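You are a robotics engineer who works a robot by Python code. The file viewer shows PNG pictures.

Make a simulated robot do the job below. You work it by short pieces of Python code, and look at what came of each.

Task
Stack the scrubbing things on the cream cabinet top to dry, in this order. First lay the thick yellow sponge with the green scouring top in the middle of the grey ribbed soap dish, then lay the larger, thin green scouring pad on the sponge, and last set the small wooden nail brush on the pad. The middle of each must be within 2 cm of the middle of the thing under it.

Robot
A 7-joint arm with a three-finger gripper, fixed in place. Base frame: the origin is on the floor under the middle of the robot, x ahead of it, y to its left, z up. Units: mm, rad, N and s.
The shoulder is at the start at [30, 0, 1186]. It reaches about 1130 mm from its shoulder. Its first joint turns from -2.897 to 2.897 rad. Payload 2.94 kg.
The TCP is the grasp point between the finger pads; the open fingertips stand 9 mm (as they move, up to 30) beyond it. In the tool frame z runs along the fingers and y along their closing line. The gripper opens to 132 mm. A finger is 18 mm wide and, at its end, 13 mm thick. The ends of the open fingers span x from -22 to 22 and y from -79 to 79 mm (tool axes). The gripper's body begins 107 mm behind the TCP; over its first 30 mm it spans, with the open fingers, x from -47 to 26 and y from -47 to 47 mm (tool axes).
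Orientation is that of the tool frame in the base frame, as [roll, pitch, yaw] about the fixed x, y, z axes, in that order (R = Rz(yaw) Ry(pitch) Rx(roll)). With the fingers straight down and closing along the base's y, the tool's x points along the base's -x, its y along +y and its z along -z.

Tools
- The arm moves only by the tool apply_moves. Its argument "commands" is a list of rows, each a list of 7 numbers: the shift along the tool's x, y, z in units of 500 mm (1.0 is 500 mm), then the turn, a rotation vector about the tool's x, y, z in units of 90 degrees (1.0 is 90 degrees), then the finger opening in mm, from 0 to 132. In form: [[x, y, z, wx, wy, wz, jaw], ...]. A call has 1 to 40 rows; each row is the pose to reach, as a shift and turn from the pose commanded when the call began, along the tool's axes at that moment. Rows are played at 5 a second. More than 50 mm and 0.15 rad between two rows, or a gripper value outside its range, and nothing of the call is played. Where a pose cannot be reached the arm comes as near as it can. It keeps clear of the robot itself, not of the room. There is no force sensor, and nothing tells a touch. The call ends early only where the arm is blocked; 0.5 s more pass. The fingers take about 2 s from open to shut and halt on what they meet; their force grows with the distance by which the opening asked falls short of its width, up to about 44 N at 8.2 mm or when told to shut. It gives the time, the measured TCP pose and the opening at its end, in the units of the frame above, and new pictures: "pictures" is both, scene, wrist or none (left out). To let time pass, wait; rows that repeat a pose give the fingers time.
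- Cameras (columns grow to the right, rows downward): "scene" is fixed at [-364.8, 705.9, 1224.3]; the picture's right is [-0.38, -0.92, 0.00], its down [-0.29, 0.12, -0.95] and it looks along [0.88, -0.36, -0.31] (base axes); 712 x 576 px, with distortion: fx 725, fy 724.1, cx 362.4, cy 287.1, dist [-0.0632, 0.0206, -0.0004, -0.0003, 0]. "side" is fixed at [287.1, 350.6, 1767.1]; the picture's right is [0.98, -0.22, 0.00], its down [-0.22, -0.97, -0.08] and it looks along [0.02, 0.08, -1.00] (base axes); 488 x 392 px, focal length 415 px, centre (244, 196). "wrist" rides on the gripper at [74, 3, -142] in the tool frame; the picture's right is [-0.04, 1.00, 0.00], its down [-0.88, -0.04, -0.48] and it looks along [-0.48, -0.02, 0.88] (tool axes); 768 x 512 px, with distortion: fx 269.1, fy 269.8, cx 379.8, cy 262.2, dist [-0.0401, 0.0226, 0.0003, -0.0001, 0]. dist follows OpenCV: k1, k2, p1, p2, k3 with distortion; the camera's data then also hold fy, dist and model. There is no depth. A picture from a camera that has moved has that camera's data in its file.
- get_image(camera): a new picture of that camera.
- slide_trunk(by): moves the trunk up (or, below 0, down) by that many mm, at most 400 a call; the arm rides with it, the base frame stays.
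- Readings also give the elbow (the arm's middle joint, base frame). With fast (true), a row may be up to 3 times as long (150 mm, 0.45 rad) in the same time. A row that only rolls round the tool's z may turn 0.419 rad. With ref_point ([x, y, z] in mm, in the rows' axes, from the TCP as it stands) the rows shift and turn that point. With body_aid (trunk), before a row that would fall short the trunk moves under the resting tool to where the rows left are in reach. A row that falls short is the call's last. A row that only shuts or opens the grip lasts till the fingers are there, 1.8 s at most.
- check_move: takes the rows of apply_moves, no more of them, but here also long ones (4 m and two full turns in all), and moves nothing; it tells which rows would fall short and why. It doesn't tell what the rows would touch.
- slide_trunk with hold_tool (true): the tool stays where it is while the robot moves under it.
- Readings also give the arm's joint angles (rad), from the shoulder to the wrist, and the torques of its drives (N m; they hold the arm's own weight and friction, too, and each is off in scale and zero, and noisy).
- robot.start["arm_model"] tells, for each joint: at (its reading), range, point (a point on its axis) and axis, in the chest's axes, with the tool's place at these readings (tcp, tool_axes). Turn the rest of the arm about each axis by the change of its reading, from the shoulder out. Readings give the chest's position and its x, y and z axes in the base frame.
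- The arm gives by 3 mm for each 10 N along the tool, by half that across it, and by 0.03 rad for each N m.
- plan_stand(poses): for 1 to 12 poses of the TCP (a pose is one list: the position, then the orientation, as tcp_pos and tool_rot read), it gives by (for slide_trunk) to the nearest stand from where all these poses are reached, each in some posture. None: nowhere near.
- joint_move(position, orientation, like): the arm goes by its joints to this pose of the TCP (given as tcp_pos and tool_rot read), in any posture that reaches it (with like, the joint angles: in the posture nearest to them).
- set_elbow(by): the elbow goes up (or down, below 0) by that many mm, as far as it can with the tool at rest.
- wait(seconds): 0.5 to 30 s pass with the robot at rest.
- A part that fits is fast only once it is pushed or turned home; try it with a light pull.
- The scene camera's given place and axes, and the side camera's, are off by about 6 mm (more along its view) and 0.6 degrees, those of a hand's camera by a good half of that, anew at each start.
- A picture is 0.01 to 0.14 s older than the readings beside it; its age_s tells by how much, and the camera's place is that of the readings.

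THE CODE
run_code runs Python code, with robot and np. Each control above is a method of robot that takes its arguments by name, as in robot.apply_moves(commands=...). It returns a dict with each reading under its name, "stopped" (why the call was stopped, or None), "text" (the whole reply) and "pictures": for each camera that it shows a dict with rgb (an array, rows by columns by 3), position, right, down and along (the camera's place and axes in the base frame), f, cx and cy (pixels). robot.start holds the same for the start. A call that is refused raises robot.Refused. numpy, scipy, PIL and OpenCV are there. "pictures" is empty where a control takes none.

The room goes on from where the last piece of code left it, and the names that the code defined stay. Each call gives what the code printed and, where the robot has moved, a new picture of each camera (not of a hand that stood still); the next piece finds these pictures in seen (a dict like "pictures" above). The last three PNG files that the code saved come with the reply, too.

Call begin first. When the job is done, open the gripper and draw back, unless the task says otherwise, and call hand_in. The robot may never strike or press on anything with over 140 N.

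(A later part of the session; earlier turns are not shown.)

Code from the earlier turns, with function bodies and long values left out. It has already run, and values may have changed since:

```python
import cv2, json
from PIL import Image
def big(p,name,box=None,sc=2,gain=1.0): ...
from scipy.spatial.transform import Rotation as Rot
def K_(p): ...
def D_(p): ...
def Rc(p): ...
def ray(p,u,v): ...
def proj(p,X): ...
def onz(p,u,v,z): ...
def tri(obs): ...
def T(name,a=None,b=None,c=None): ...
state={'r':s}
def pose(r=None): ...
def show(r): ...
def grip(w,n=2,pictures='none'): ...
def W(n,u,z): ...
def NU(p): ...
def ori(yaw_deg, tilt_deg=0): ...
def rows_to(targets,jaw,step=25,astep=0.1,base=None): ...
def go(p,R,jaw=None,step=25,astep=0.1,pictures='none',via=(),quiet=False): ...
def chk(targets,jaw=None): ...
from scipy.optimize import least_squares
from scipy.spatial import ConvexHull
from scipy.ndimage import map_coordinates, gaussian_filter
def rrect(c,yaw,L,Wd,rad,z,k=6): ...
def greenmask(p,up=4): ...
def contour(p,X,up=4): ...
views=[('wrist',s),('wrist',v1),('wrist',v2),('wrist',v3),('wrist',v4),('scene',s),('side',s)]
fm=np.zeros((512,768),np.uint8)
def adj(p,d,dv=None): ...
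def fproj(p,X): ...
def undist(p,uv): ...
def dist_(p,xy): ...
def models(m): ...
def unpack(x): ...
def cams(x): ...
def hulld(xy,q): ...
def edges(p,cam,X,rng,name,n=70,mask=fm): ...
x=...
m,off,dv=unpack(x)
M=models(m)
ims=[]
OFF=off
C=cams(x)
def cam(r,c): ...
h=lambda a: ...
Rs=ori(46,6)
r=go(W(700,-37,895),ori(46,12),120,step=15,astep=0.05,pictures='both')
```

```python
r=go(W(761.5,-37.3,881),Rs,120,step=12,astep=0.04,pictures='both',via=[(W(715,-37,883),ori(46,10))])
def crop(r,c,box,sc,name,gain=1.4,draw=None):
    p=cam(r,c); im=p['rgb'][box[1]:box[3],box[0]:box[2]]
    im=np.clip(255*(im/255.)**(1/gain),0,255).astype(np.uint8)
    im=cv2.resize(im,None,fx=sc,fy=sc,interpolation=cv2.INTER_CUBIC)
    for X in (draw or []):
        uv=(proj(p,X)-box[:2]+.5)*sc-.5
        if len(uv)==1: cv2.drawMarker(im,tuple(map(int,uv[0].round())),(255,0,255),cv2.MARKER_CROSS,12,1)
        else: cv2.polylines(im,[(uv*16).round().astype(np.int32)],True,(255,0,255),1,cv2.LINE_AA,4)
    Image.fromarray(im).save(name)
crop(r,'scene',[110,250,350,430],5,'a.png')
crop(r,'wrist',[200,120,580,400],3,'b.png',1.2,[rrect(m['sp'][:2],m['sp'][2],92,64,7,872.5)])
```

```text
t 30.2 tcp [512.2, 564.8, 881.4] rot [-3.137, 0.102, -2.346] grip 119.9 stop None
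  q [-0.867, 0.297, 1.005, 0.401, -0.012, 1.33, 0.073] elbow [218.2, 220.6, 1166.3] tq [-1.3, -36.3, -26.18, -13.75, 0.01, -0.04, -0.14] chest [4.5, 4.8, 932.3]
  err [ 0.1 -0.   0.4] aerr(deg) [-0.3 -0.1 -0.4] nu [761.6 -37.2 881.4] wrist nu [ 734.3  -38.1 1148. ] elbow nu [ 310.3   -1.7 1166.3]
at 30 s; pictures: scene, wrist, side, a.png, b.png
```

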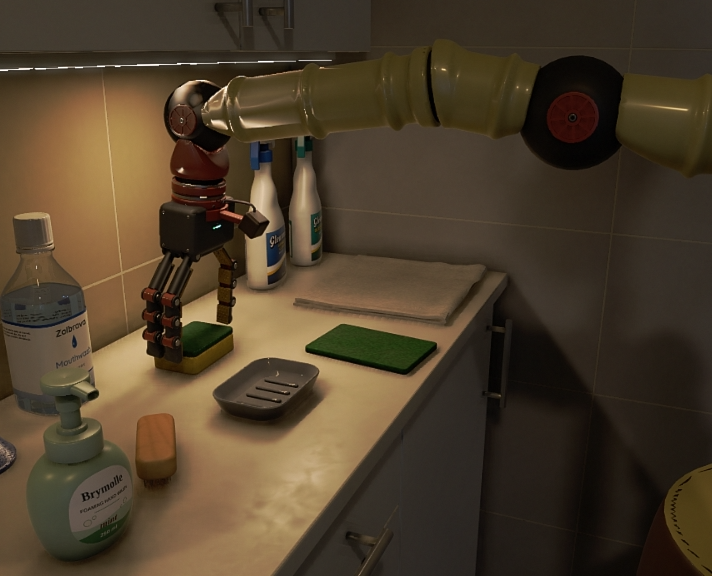

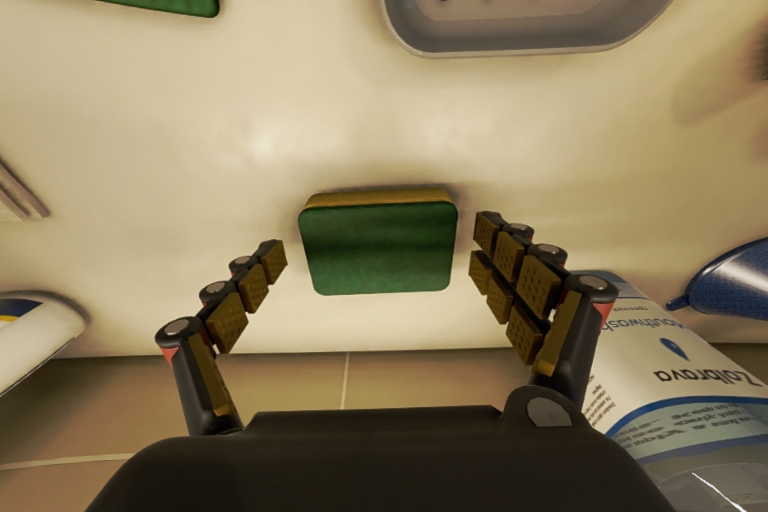

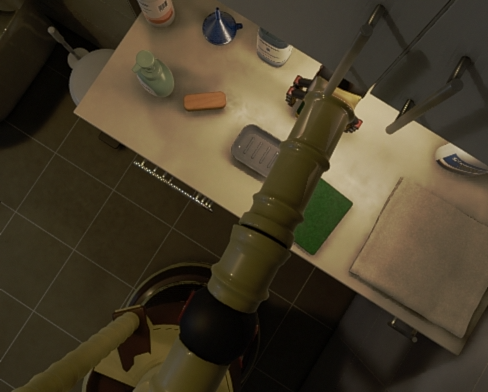

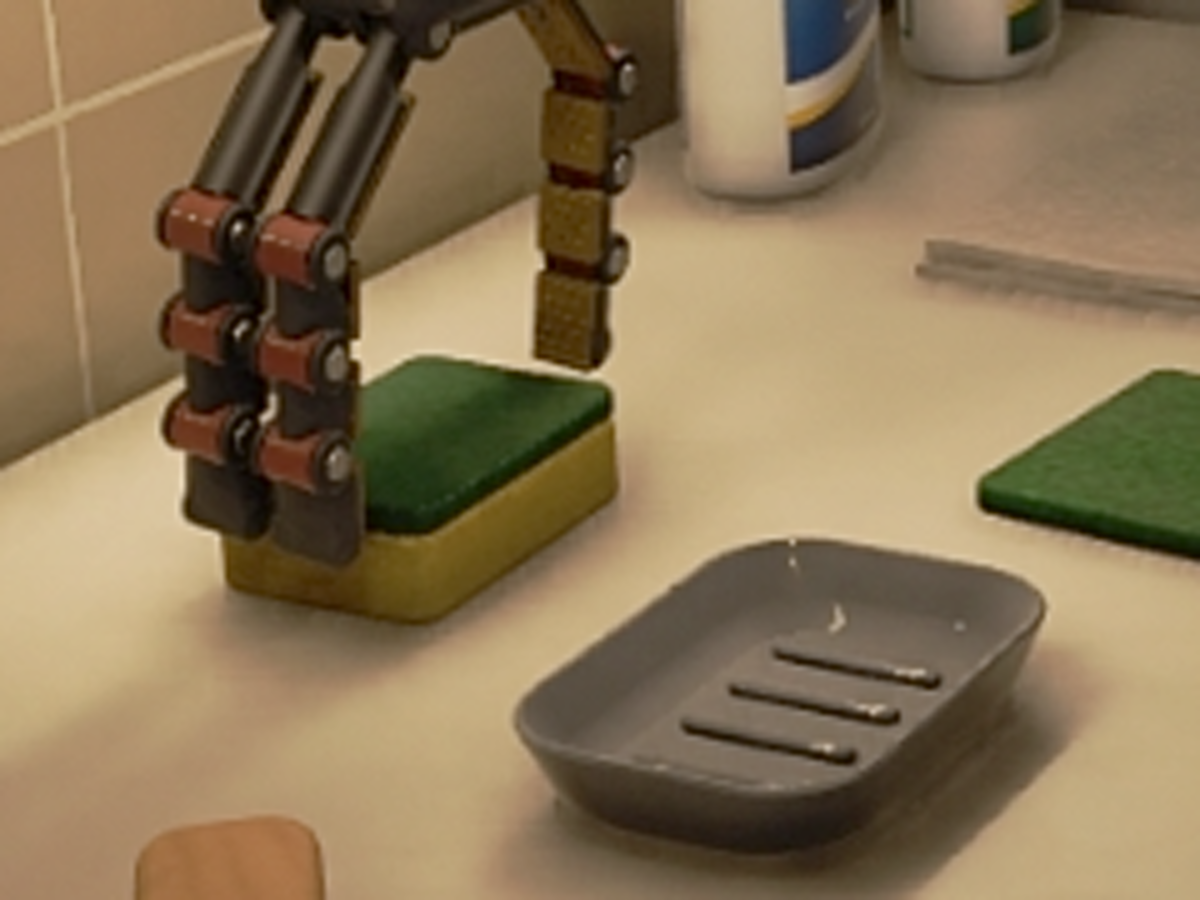

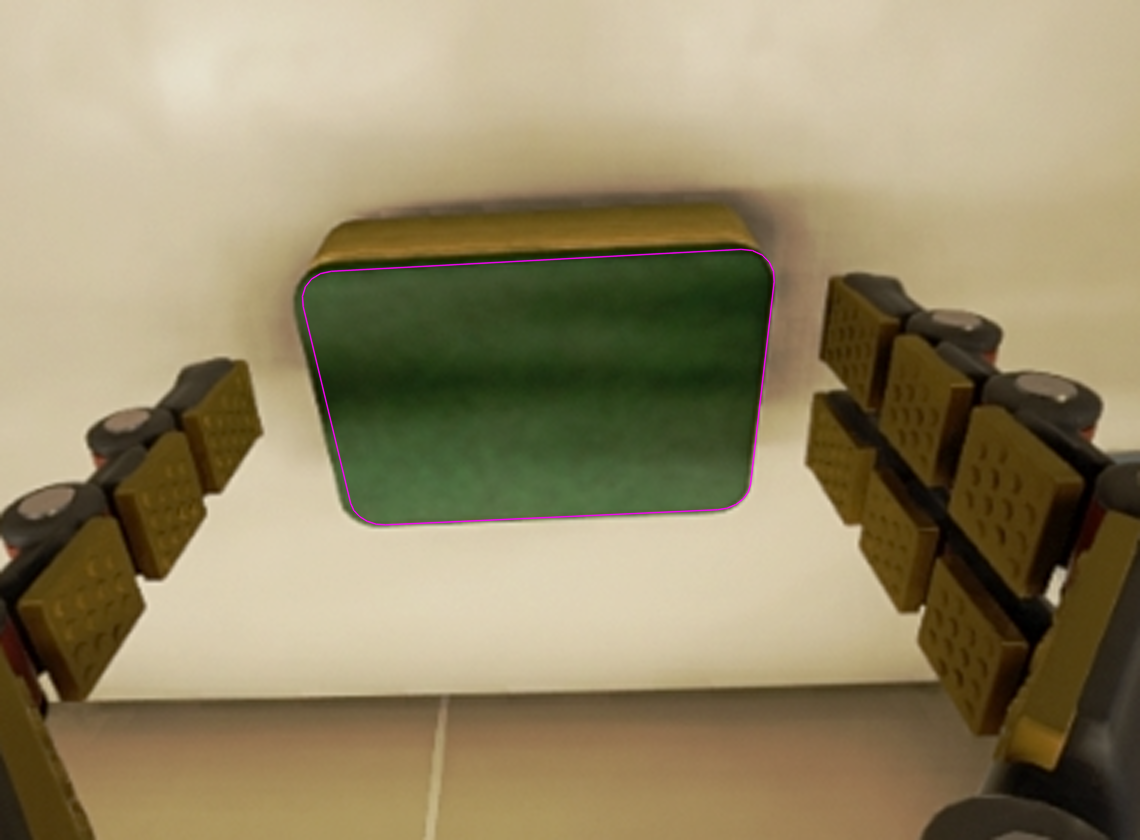

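```python
r=grip(100,2); r=grip(88,4,'both'); show(r); g1=r
crop(r,'scene',[110,250,350,430],5,'a.png')
crop(r,'wrist',[200,120,580,400],3,'b.png',1.2,[rrect(m['sp'][:2],m['sp'][2],92,64,7,872.5)])
```

```text
t 33.0 tcp [510.8, 563.3, 883.2] rot [3.141, 0.11, -2.346] grip 88.3 stop None
  q [-0.866, 0.29, 1.011, 0.405, -0.007, 1.321, 0.072] elbow [217.8, 219.8, 1170.2] tq [-0.99, -33.71, -24.96, -12.44, -0.09, -0.03, -0.26] chest [3.1, 4.6, 933.4]
at 33 s; pictures: scene, wrist, side, a.png, b.png
```

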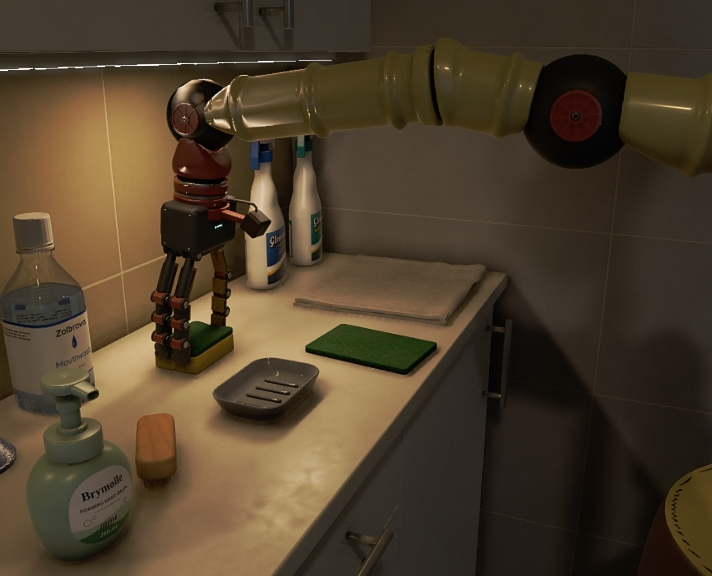

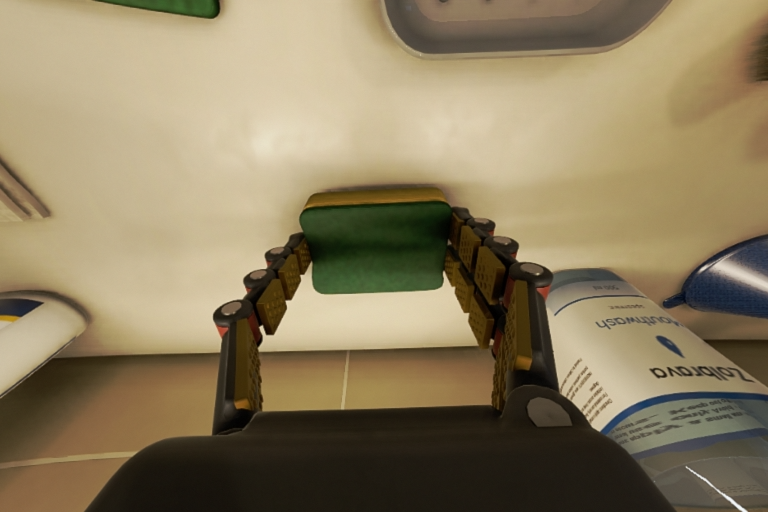

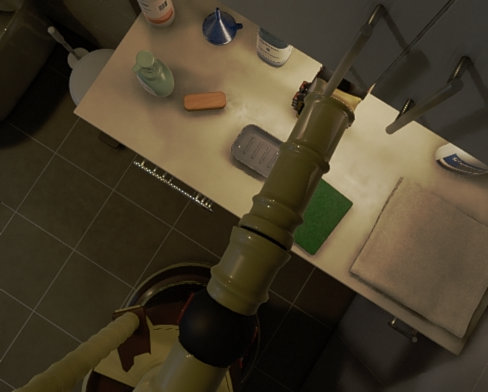

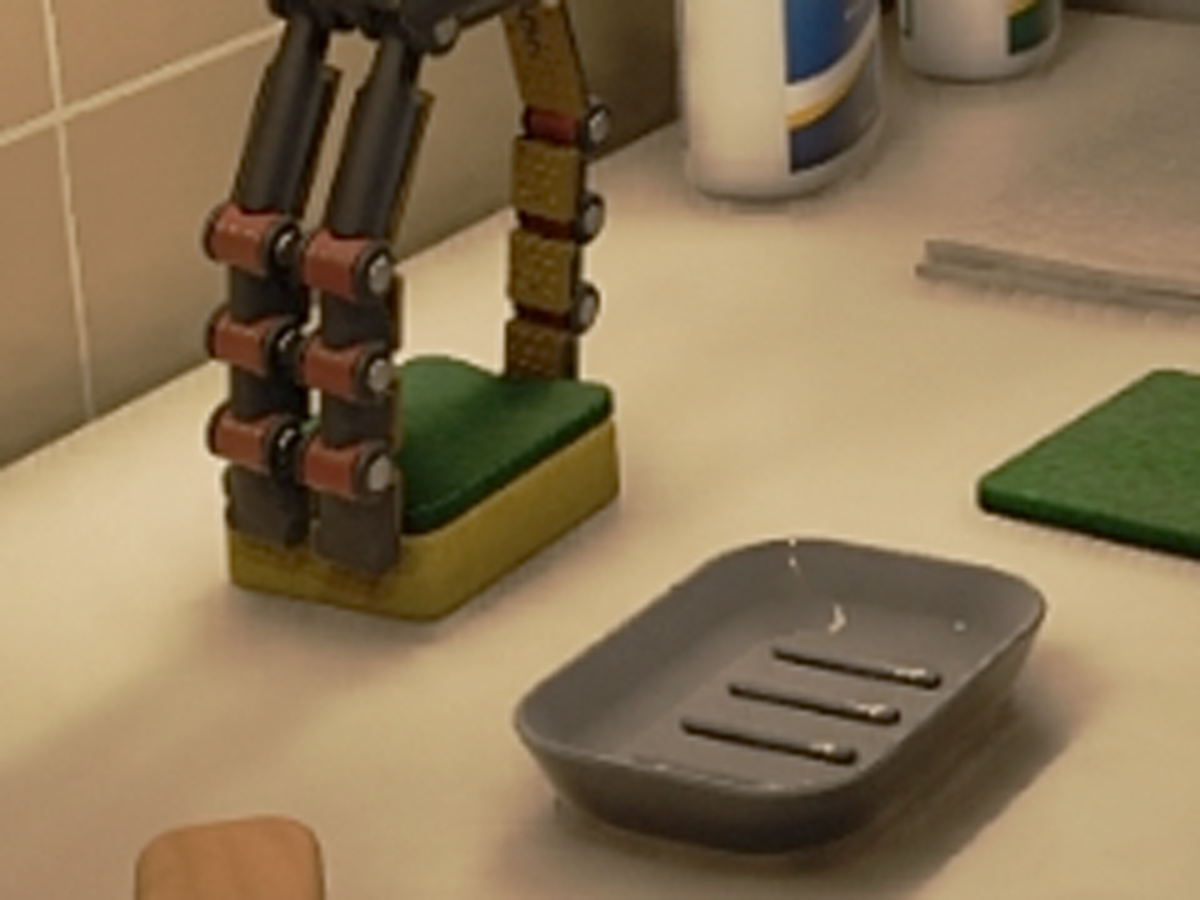

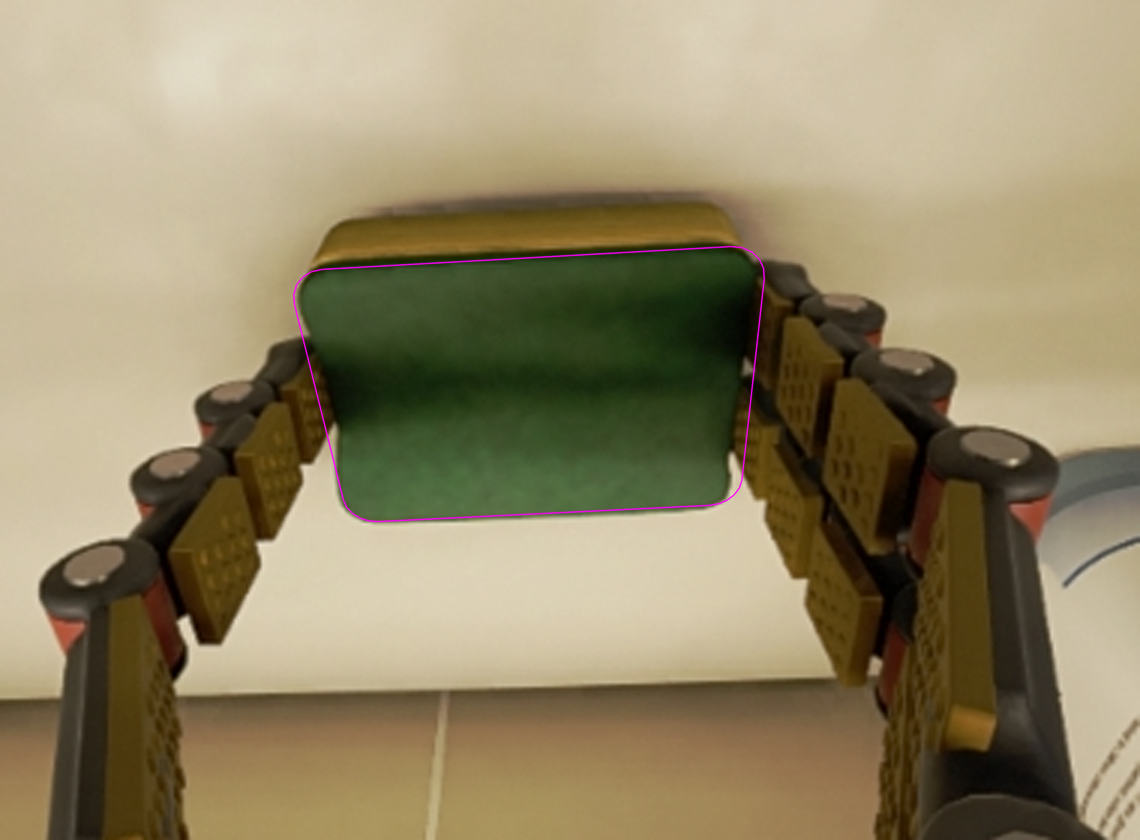

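```python
r=grip(84.8,3)
r=go(W(755,-35,891),Rs,step=5,pictures='both')
crop(r,'scene',[110,250,350,430],5,'a.png')
```

```text
t 35.3 tcp [509.4, 556.9, 893.1] rot [3.139, 0.108, -2.346] grip 85.6 stop None
  q [-0.86, 0.262, 1.014, 0.419, -0.005, 1.332, 0.068] elbow [215.1, 213.6, 1174.8] tq [-0.97, -35.52, -25.98, -14.15, 0.07, -0.19, -0.2] chest [3.3, 4.8, 933.3]
  err [ 0.3 -1.7  2.1] aerr(deg) [ 0.2 -0.  -0.4] nu [754.  -33.6 893.1] wrist nu [ 725.1  -32.6 1159.5] elbow nu [ 303.1    1.1 1174.8]
at 35 s; pictures: scene, wrist, side, a.png
```

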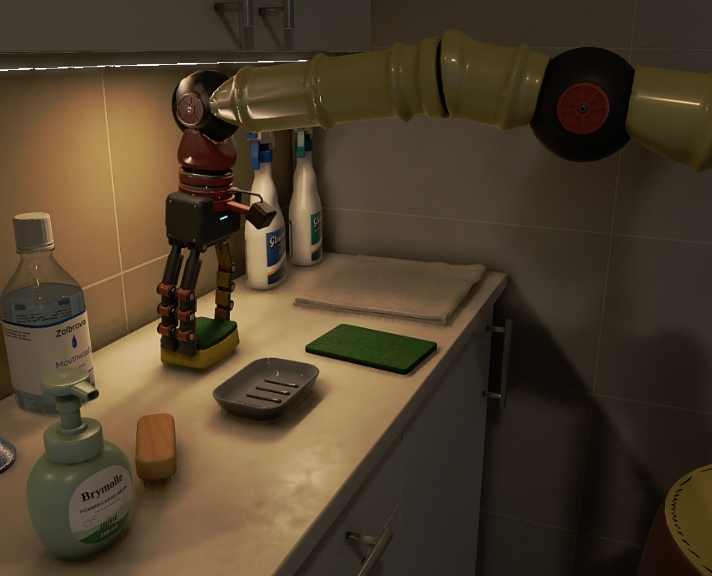

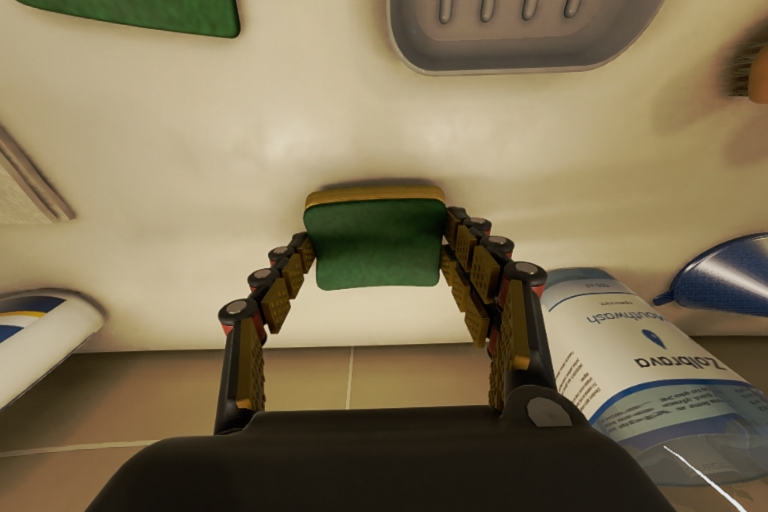

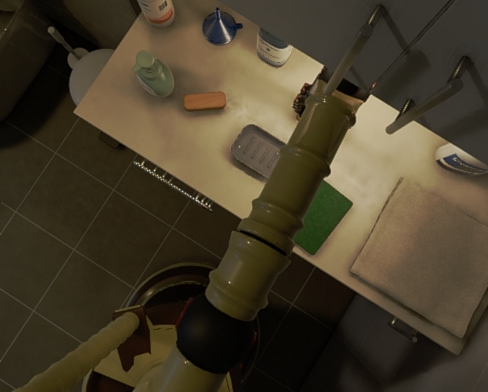

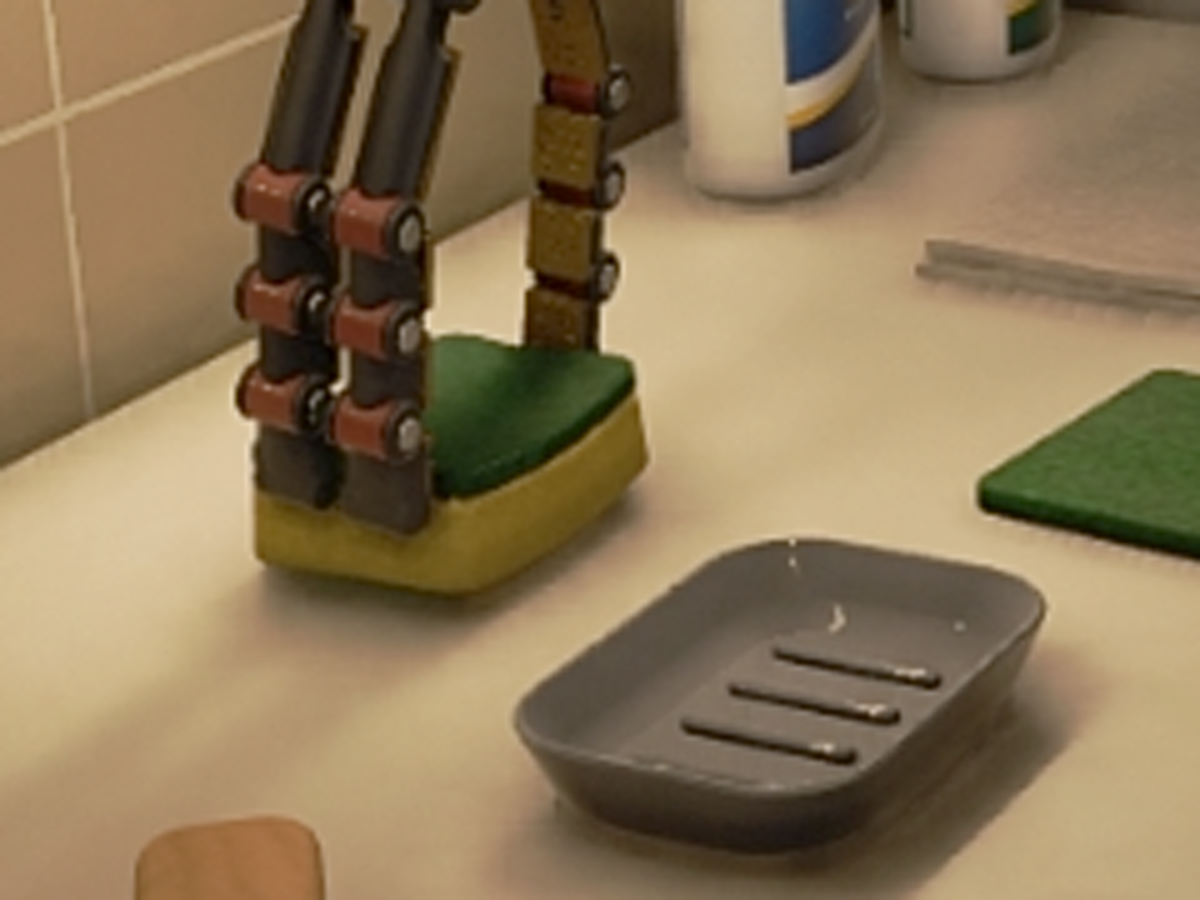

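```python
r=go(W(630,22,928),Rs,step=12,via=[(W(725,22,894),Rs),(W(680,24,902),Rs)],pictures='both')
crop(r,'scene',[170,230,410,430],5,'a.png')
```

```text
t 38.8 tcp [462.2, 429.1, 928.6] rot [-3.139, 0.104, -2.347] grip 85.6 stop None
  q [-0.782, -0.243, 1.295, 0.679, 0.0, 1.302, -0.012] elbow [144.8, 113.5, 1227.5] tq [-0.96, -25.78, -26.59, -13.56, 0.1, 0.04, -0.18] chest [2.6, 3.8, 932.3]
  err [ 1.2 -0.8  0.6] aerr(deg) [-0.1 -0.1 -0.5] nu [630.2  23.4 928.6] wrist nu [ 602.4   23.  1195.2] elbow nu [ 182.6   22.1 1227.5]
at 39 s; pictures: scene, wrist, side, a.png
```

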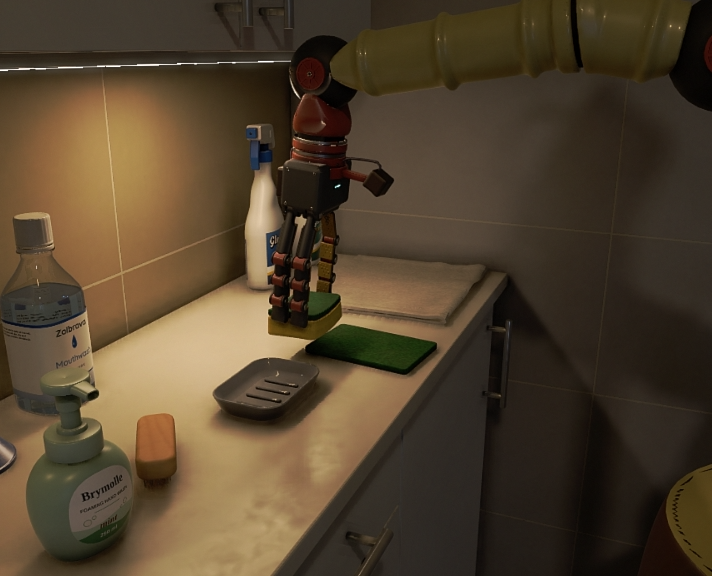

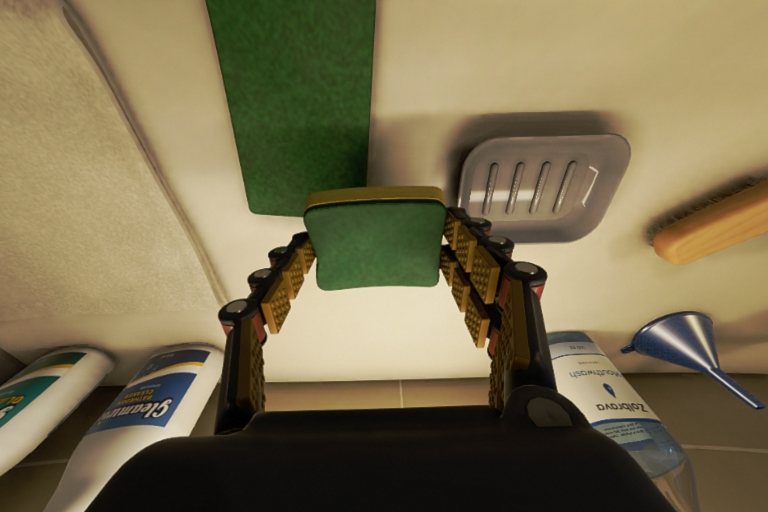

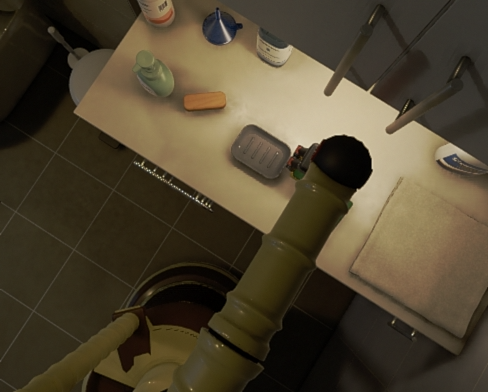

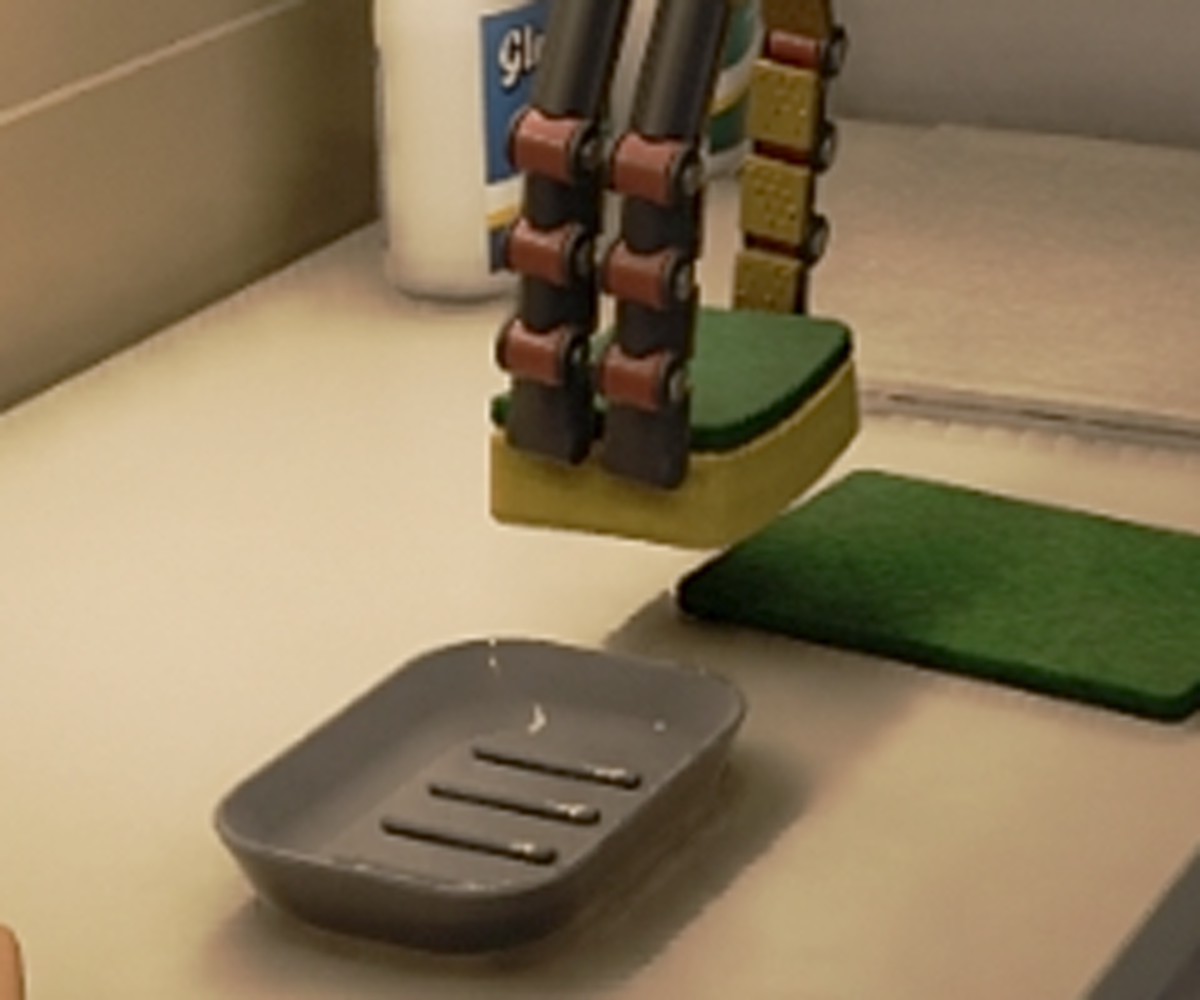

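```python
Rd=ori(44.7,6)
r=go(W(616.5,-103.3,906),Rd,step=12,via=[(W(616.5,-103.3,925),Rd)],pictures='both')
dish_rim=rrect(np.array([365,510.3]),m['di'][2],123,87.3,23.6,865)
crop(r,'scene',[170,270,370,440],6,'a.png')
crop(r,'wrist',[200,120,580,400],3,'b.png',1.2,[dish_rim])
```

```text
t 41.8 tcp [362.2, 507.5, 907.2] rot [-3.141, 0.105, -2.362] grip 85.6 stop None
  q [-1.0, -0.248, 1.321, 0.702, -0.024, 1.26, 0.229] elbow [118.8, 134.0, 1221.1] tq [-1.23, -25.09, -24.98, -13.32, 0.08, -0.17, -0.13] chest [2.0, 3.9, 932.4]
  err [-0.7 -1.5  1.2] aerr(deg) [-0. -0. -0.] nu [ 615.  -102.7  907.2] wrist nu [ 586.9 -103.1 1173.7] elbow nu [ 178.8  -10.7 1221.1]
at 42 s; pictures: scene, wrist, side, a.png, b.png
```

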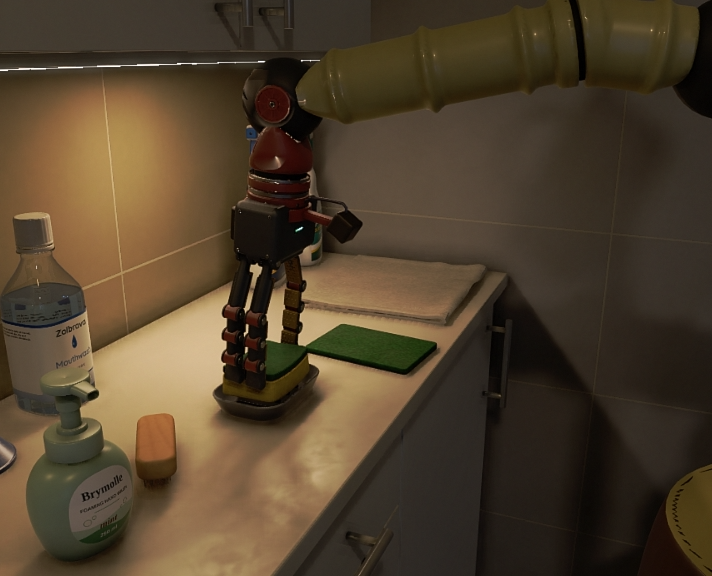

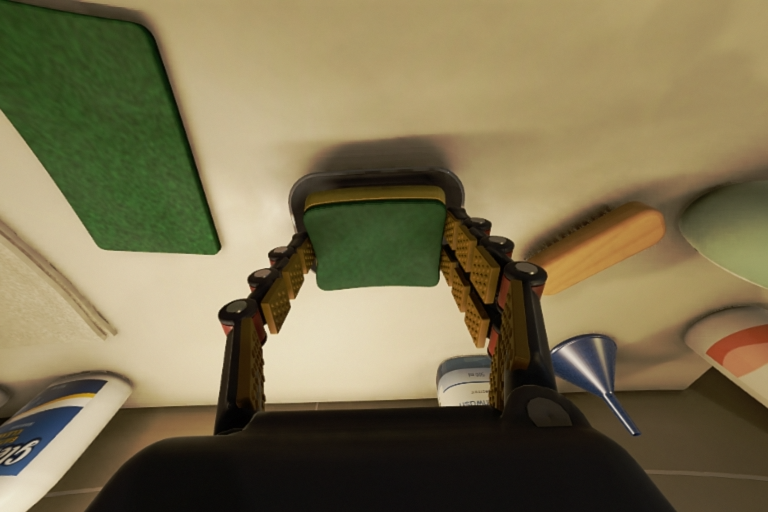

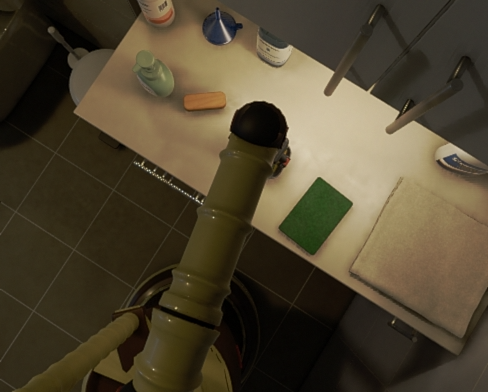

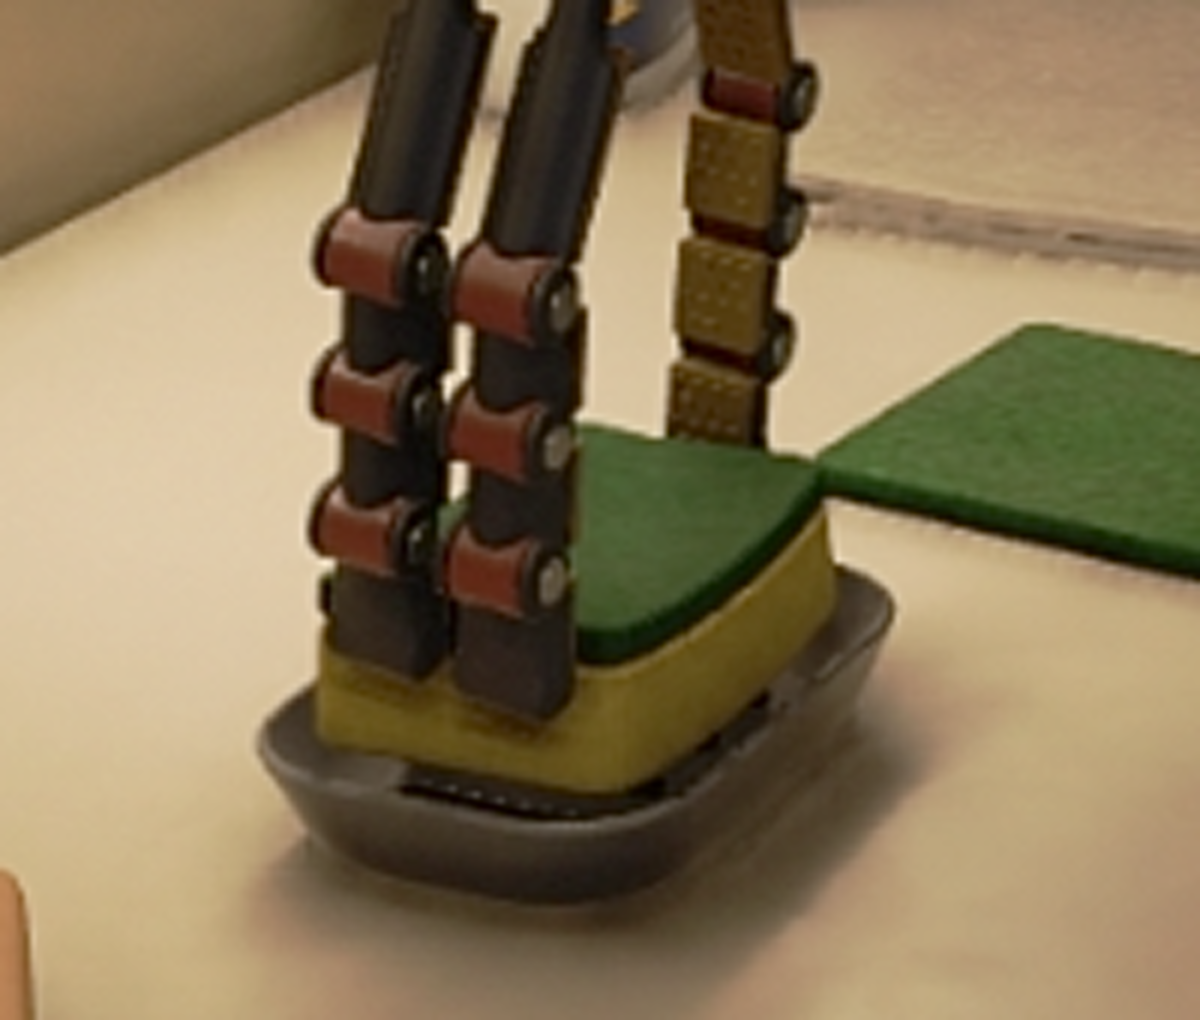

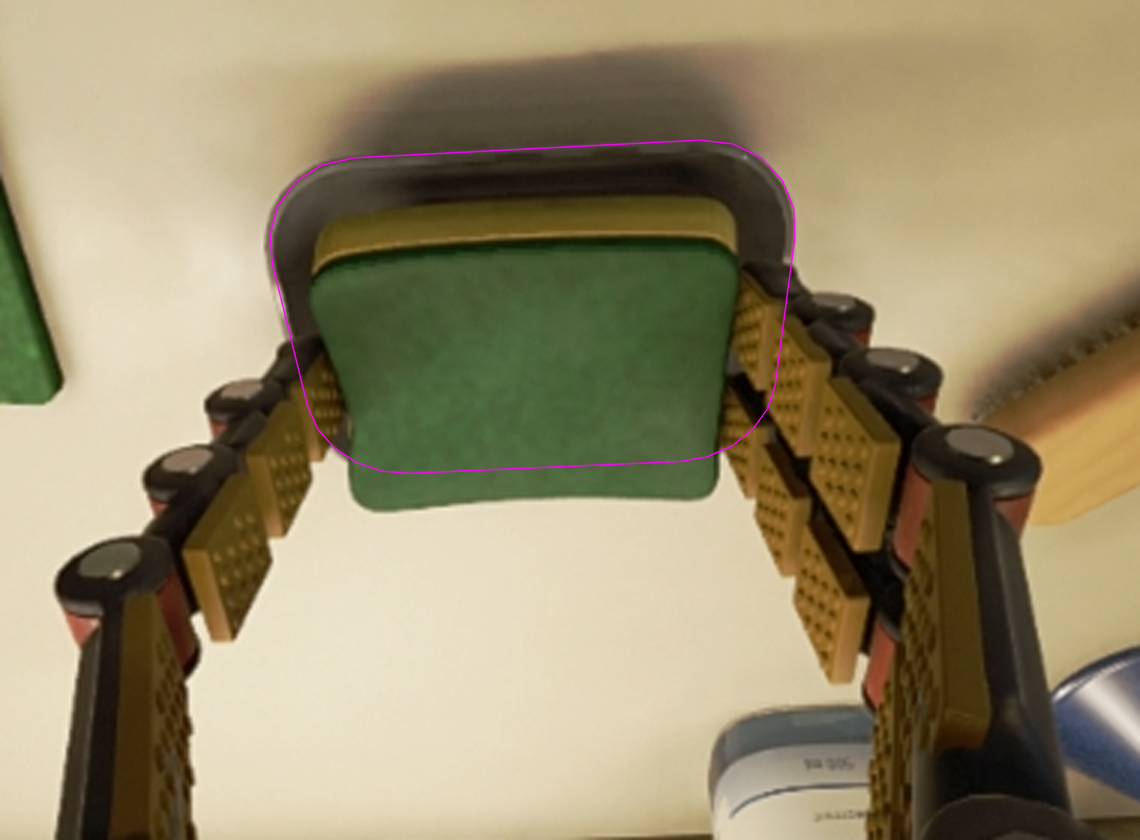

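```python
r=go(W(617,-103.3,894),Rd,step=4,pictures='both')
crop(r,'scene',[170,270,370,440],6,'a.png')
r=grip(92,2); r=grip(108,3,'both'); show(r)
crop(r,'scene',[170,270,370,440],6,'b.png')
```

```text
t 43.7 tcp [362.8, 508.9, 895.4] rot [-3.141, 0.105, -2.362] grip 85.6 stop None
  q [-1.002, -0.241, 1.332, 0.707, -0.024, 1.237, 0.23] elbow [117.1, 137.9, 1216.1] tq [-1.89, -23.22, -24.58, -12.7, 0.03, -0.29, -0.22] chest [1.9, 3.6, 932.4]
  err [-0.4 -0.4  1.4] aerr(deg) [-0. -0. -0.] nu [ 616.4 -103.3  895.4] wrist nu [ 588.3 -103.6 1161.9] elbow nu [ 180.3  -14.7 1216.1]
t 46.0 tcp [363.5, 508.8, 894.5] rot [-3.141, 0.103, -2.362] grip 107.5 stop None
  q [-1.0, -0.239, 1.33, 0.707, -0.024, 1.239, 0.229] elbow [119.6, 138.9, 1218.8] tq [-0.78, -25.26, -24.95, -13.47, 0.0, -0.08, -0.04] chest [2.0, 3.8, 932.3]
at 46 s; pictures: scene, wrist, side, a.png, b.png
```

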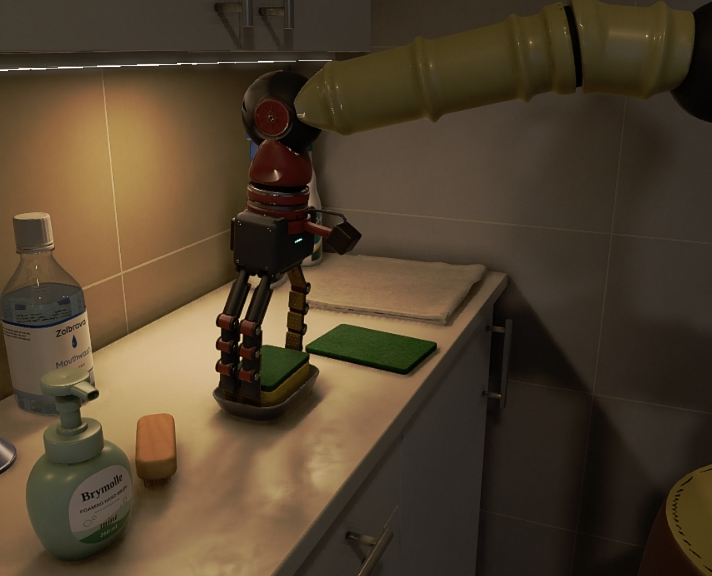

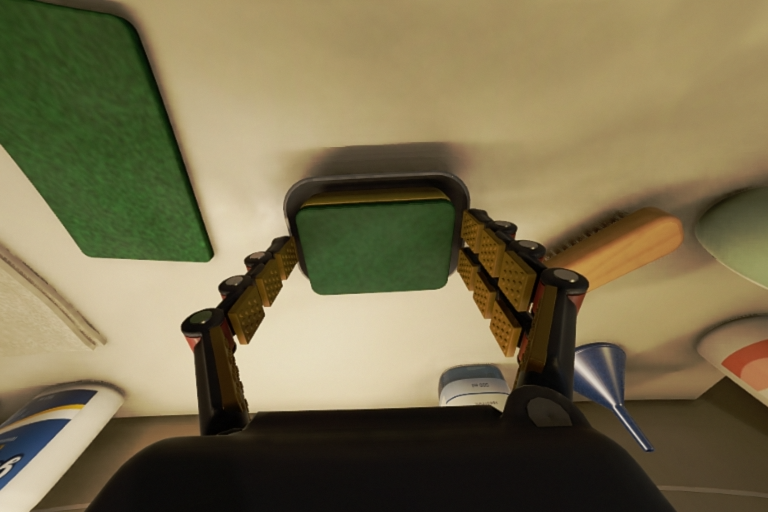

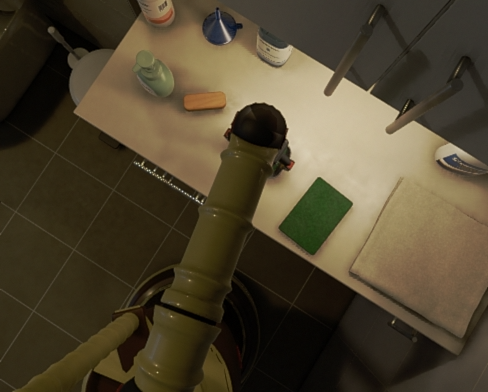

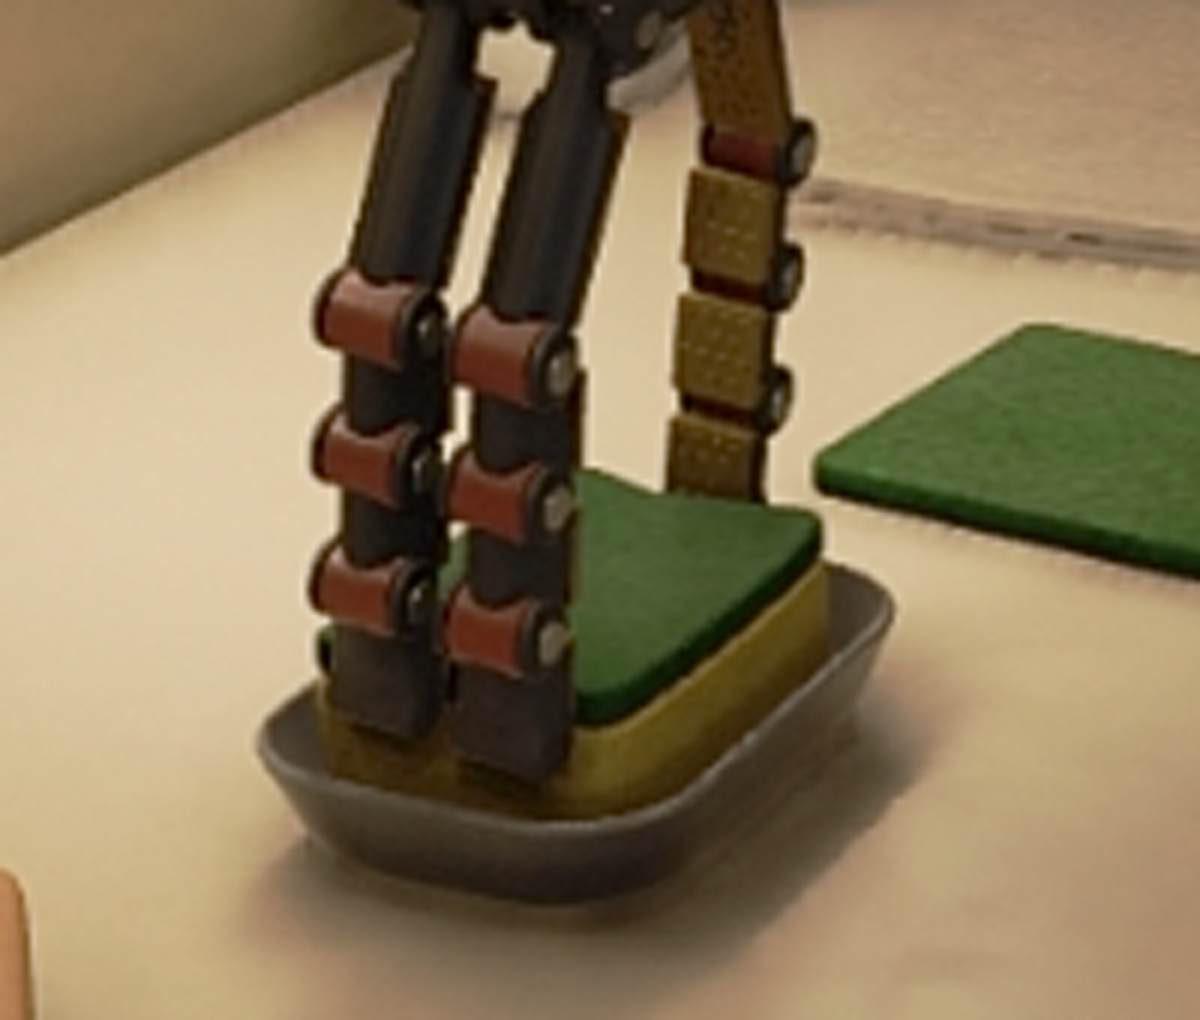

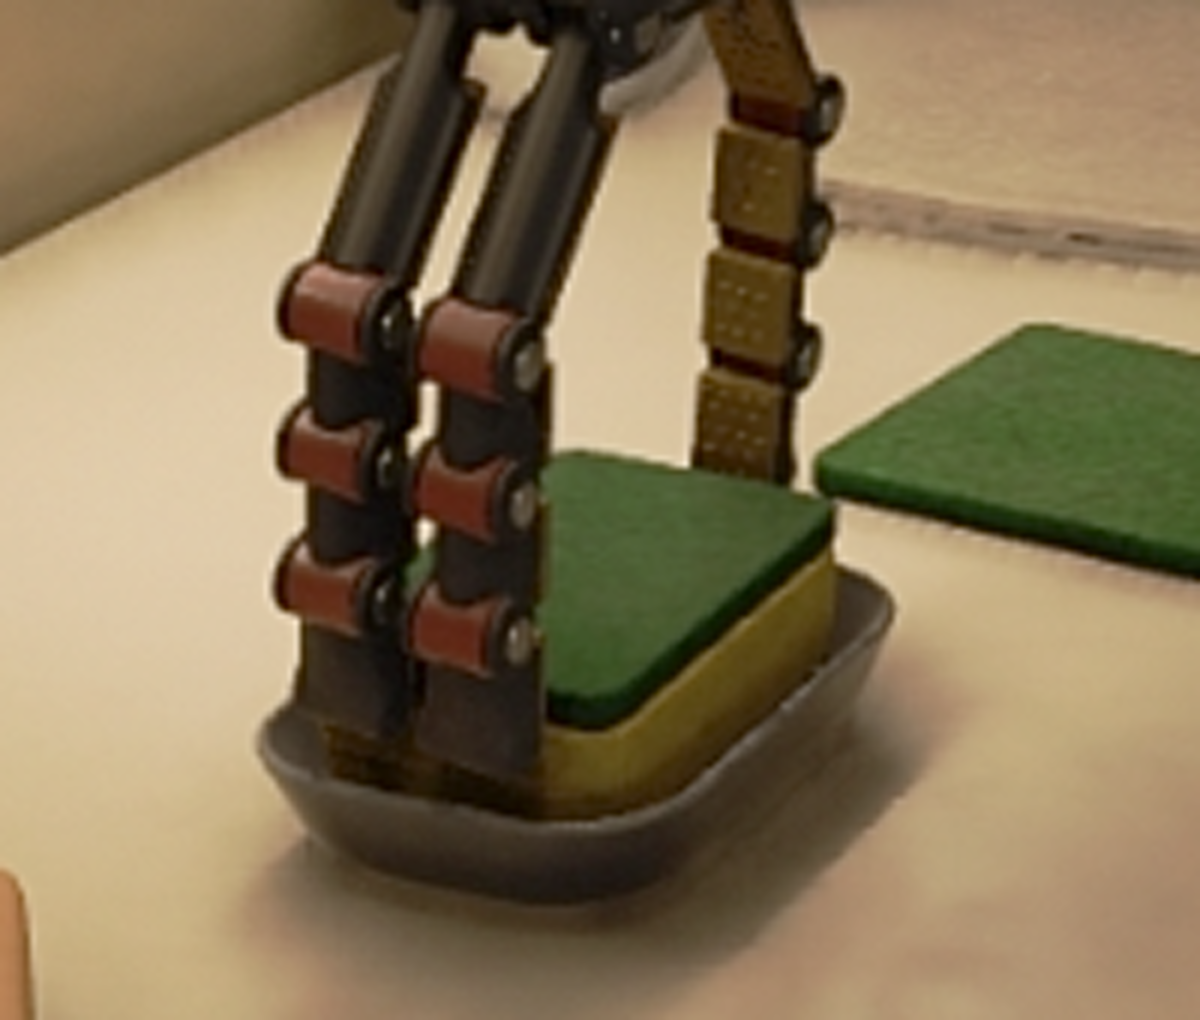

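```python
Rp=ori(38.8,0)
grip(120,2)
r=go(W(564.4,77,915),Rp,120,step=15,via=[(W(612,-103.3,925),Rd),(W(570,0,930),ori(42,3))],pictures='both'); v5=r
padm=lambda z:rrect(np.array([453.6,344.6]),np.radians(38.6),148,97.5,6,z)
crop(r,'scene',[190,250,470,440],5,'a.png',1.4,[padm(848.5),rrect(np.array([365.3,510.3]),np.radians(-45.3),92,64,7,884)])
crop(r,'wrist',[150,50,768,420],2,'b.png',1.2,[padm(848.5),rrect(np.array([365.3,510.3]),np.radians(-45.3),92,64,7,884)])
```

```text
t 51.2 tcp [452.3, 344.0, 915.8] rot [-3.14, 0.0, -2.464] grip 119.6 stop None
  q [-0.682, -0.368, 1.349, 0.801, 0.0, 1.356, 0.005] elbow [130.0, 79.9, 1233.9] tq [-1.52, -21.66, -24.58, -12.9, 0.02, 0.07, -0.15] chest [3.2, 2.8, 932.7]
  err [-1.2 -0.6  0.8] aerr(deg) [-0.1 -0.1  0. ] nu [563.1  76.6 915.8] wrist nu [ 563.1   76.2 1183.8] elbow nu [ 148.4   35.4 1233.9]
at 51 s; pictures: scene, wrist, side, a.png, b.png
```

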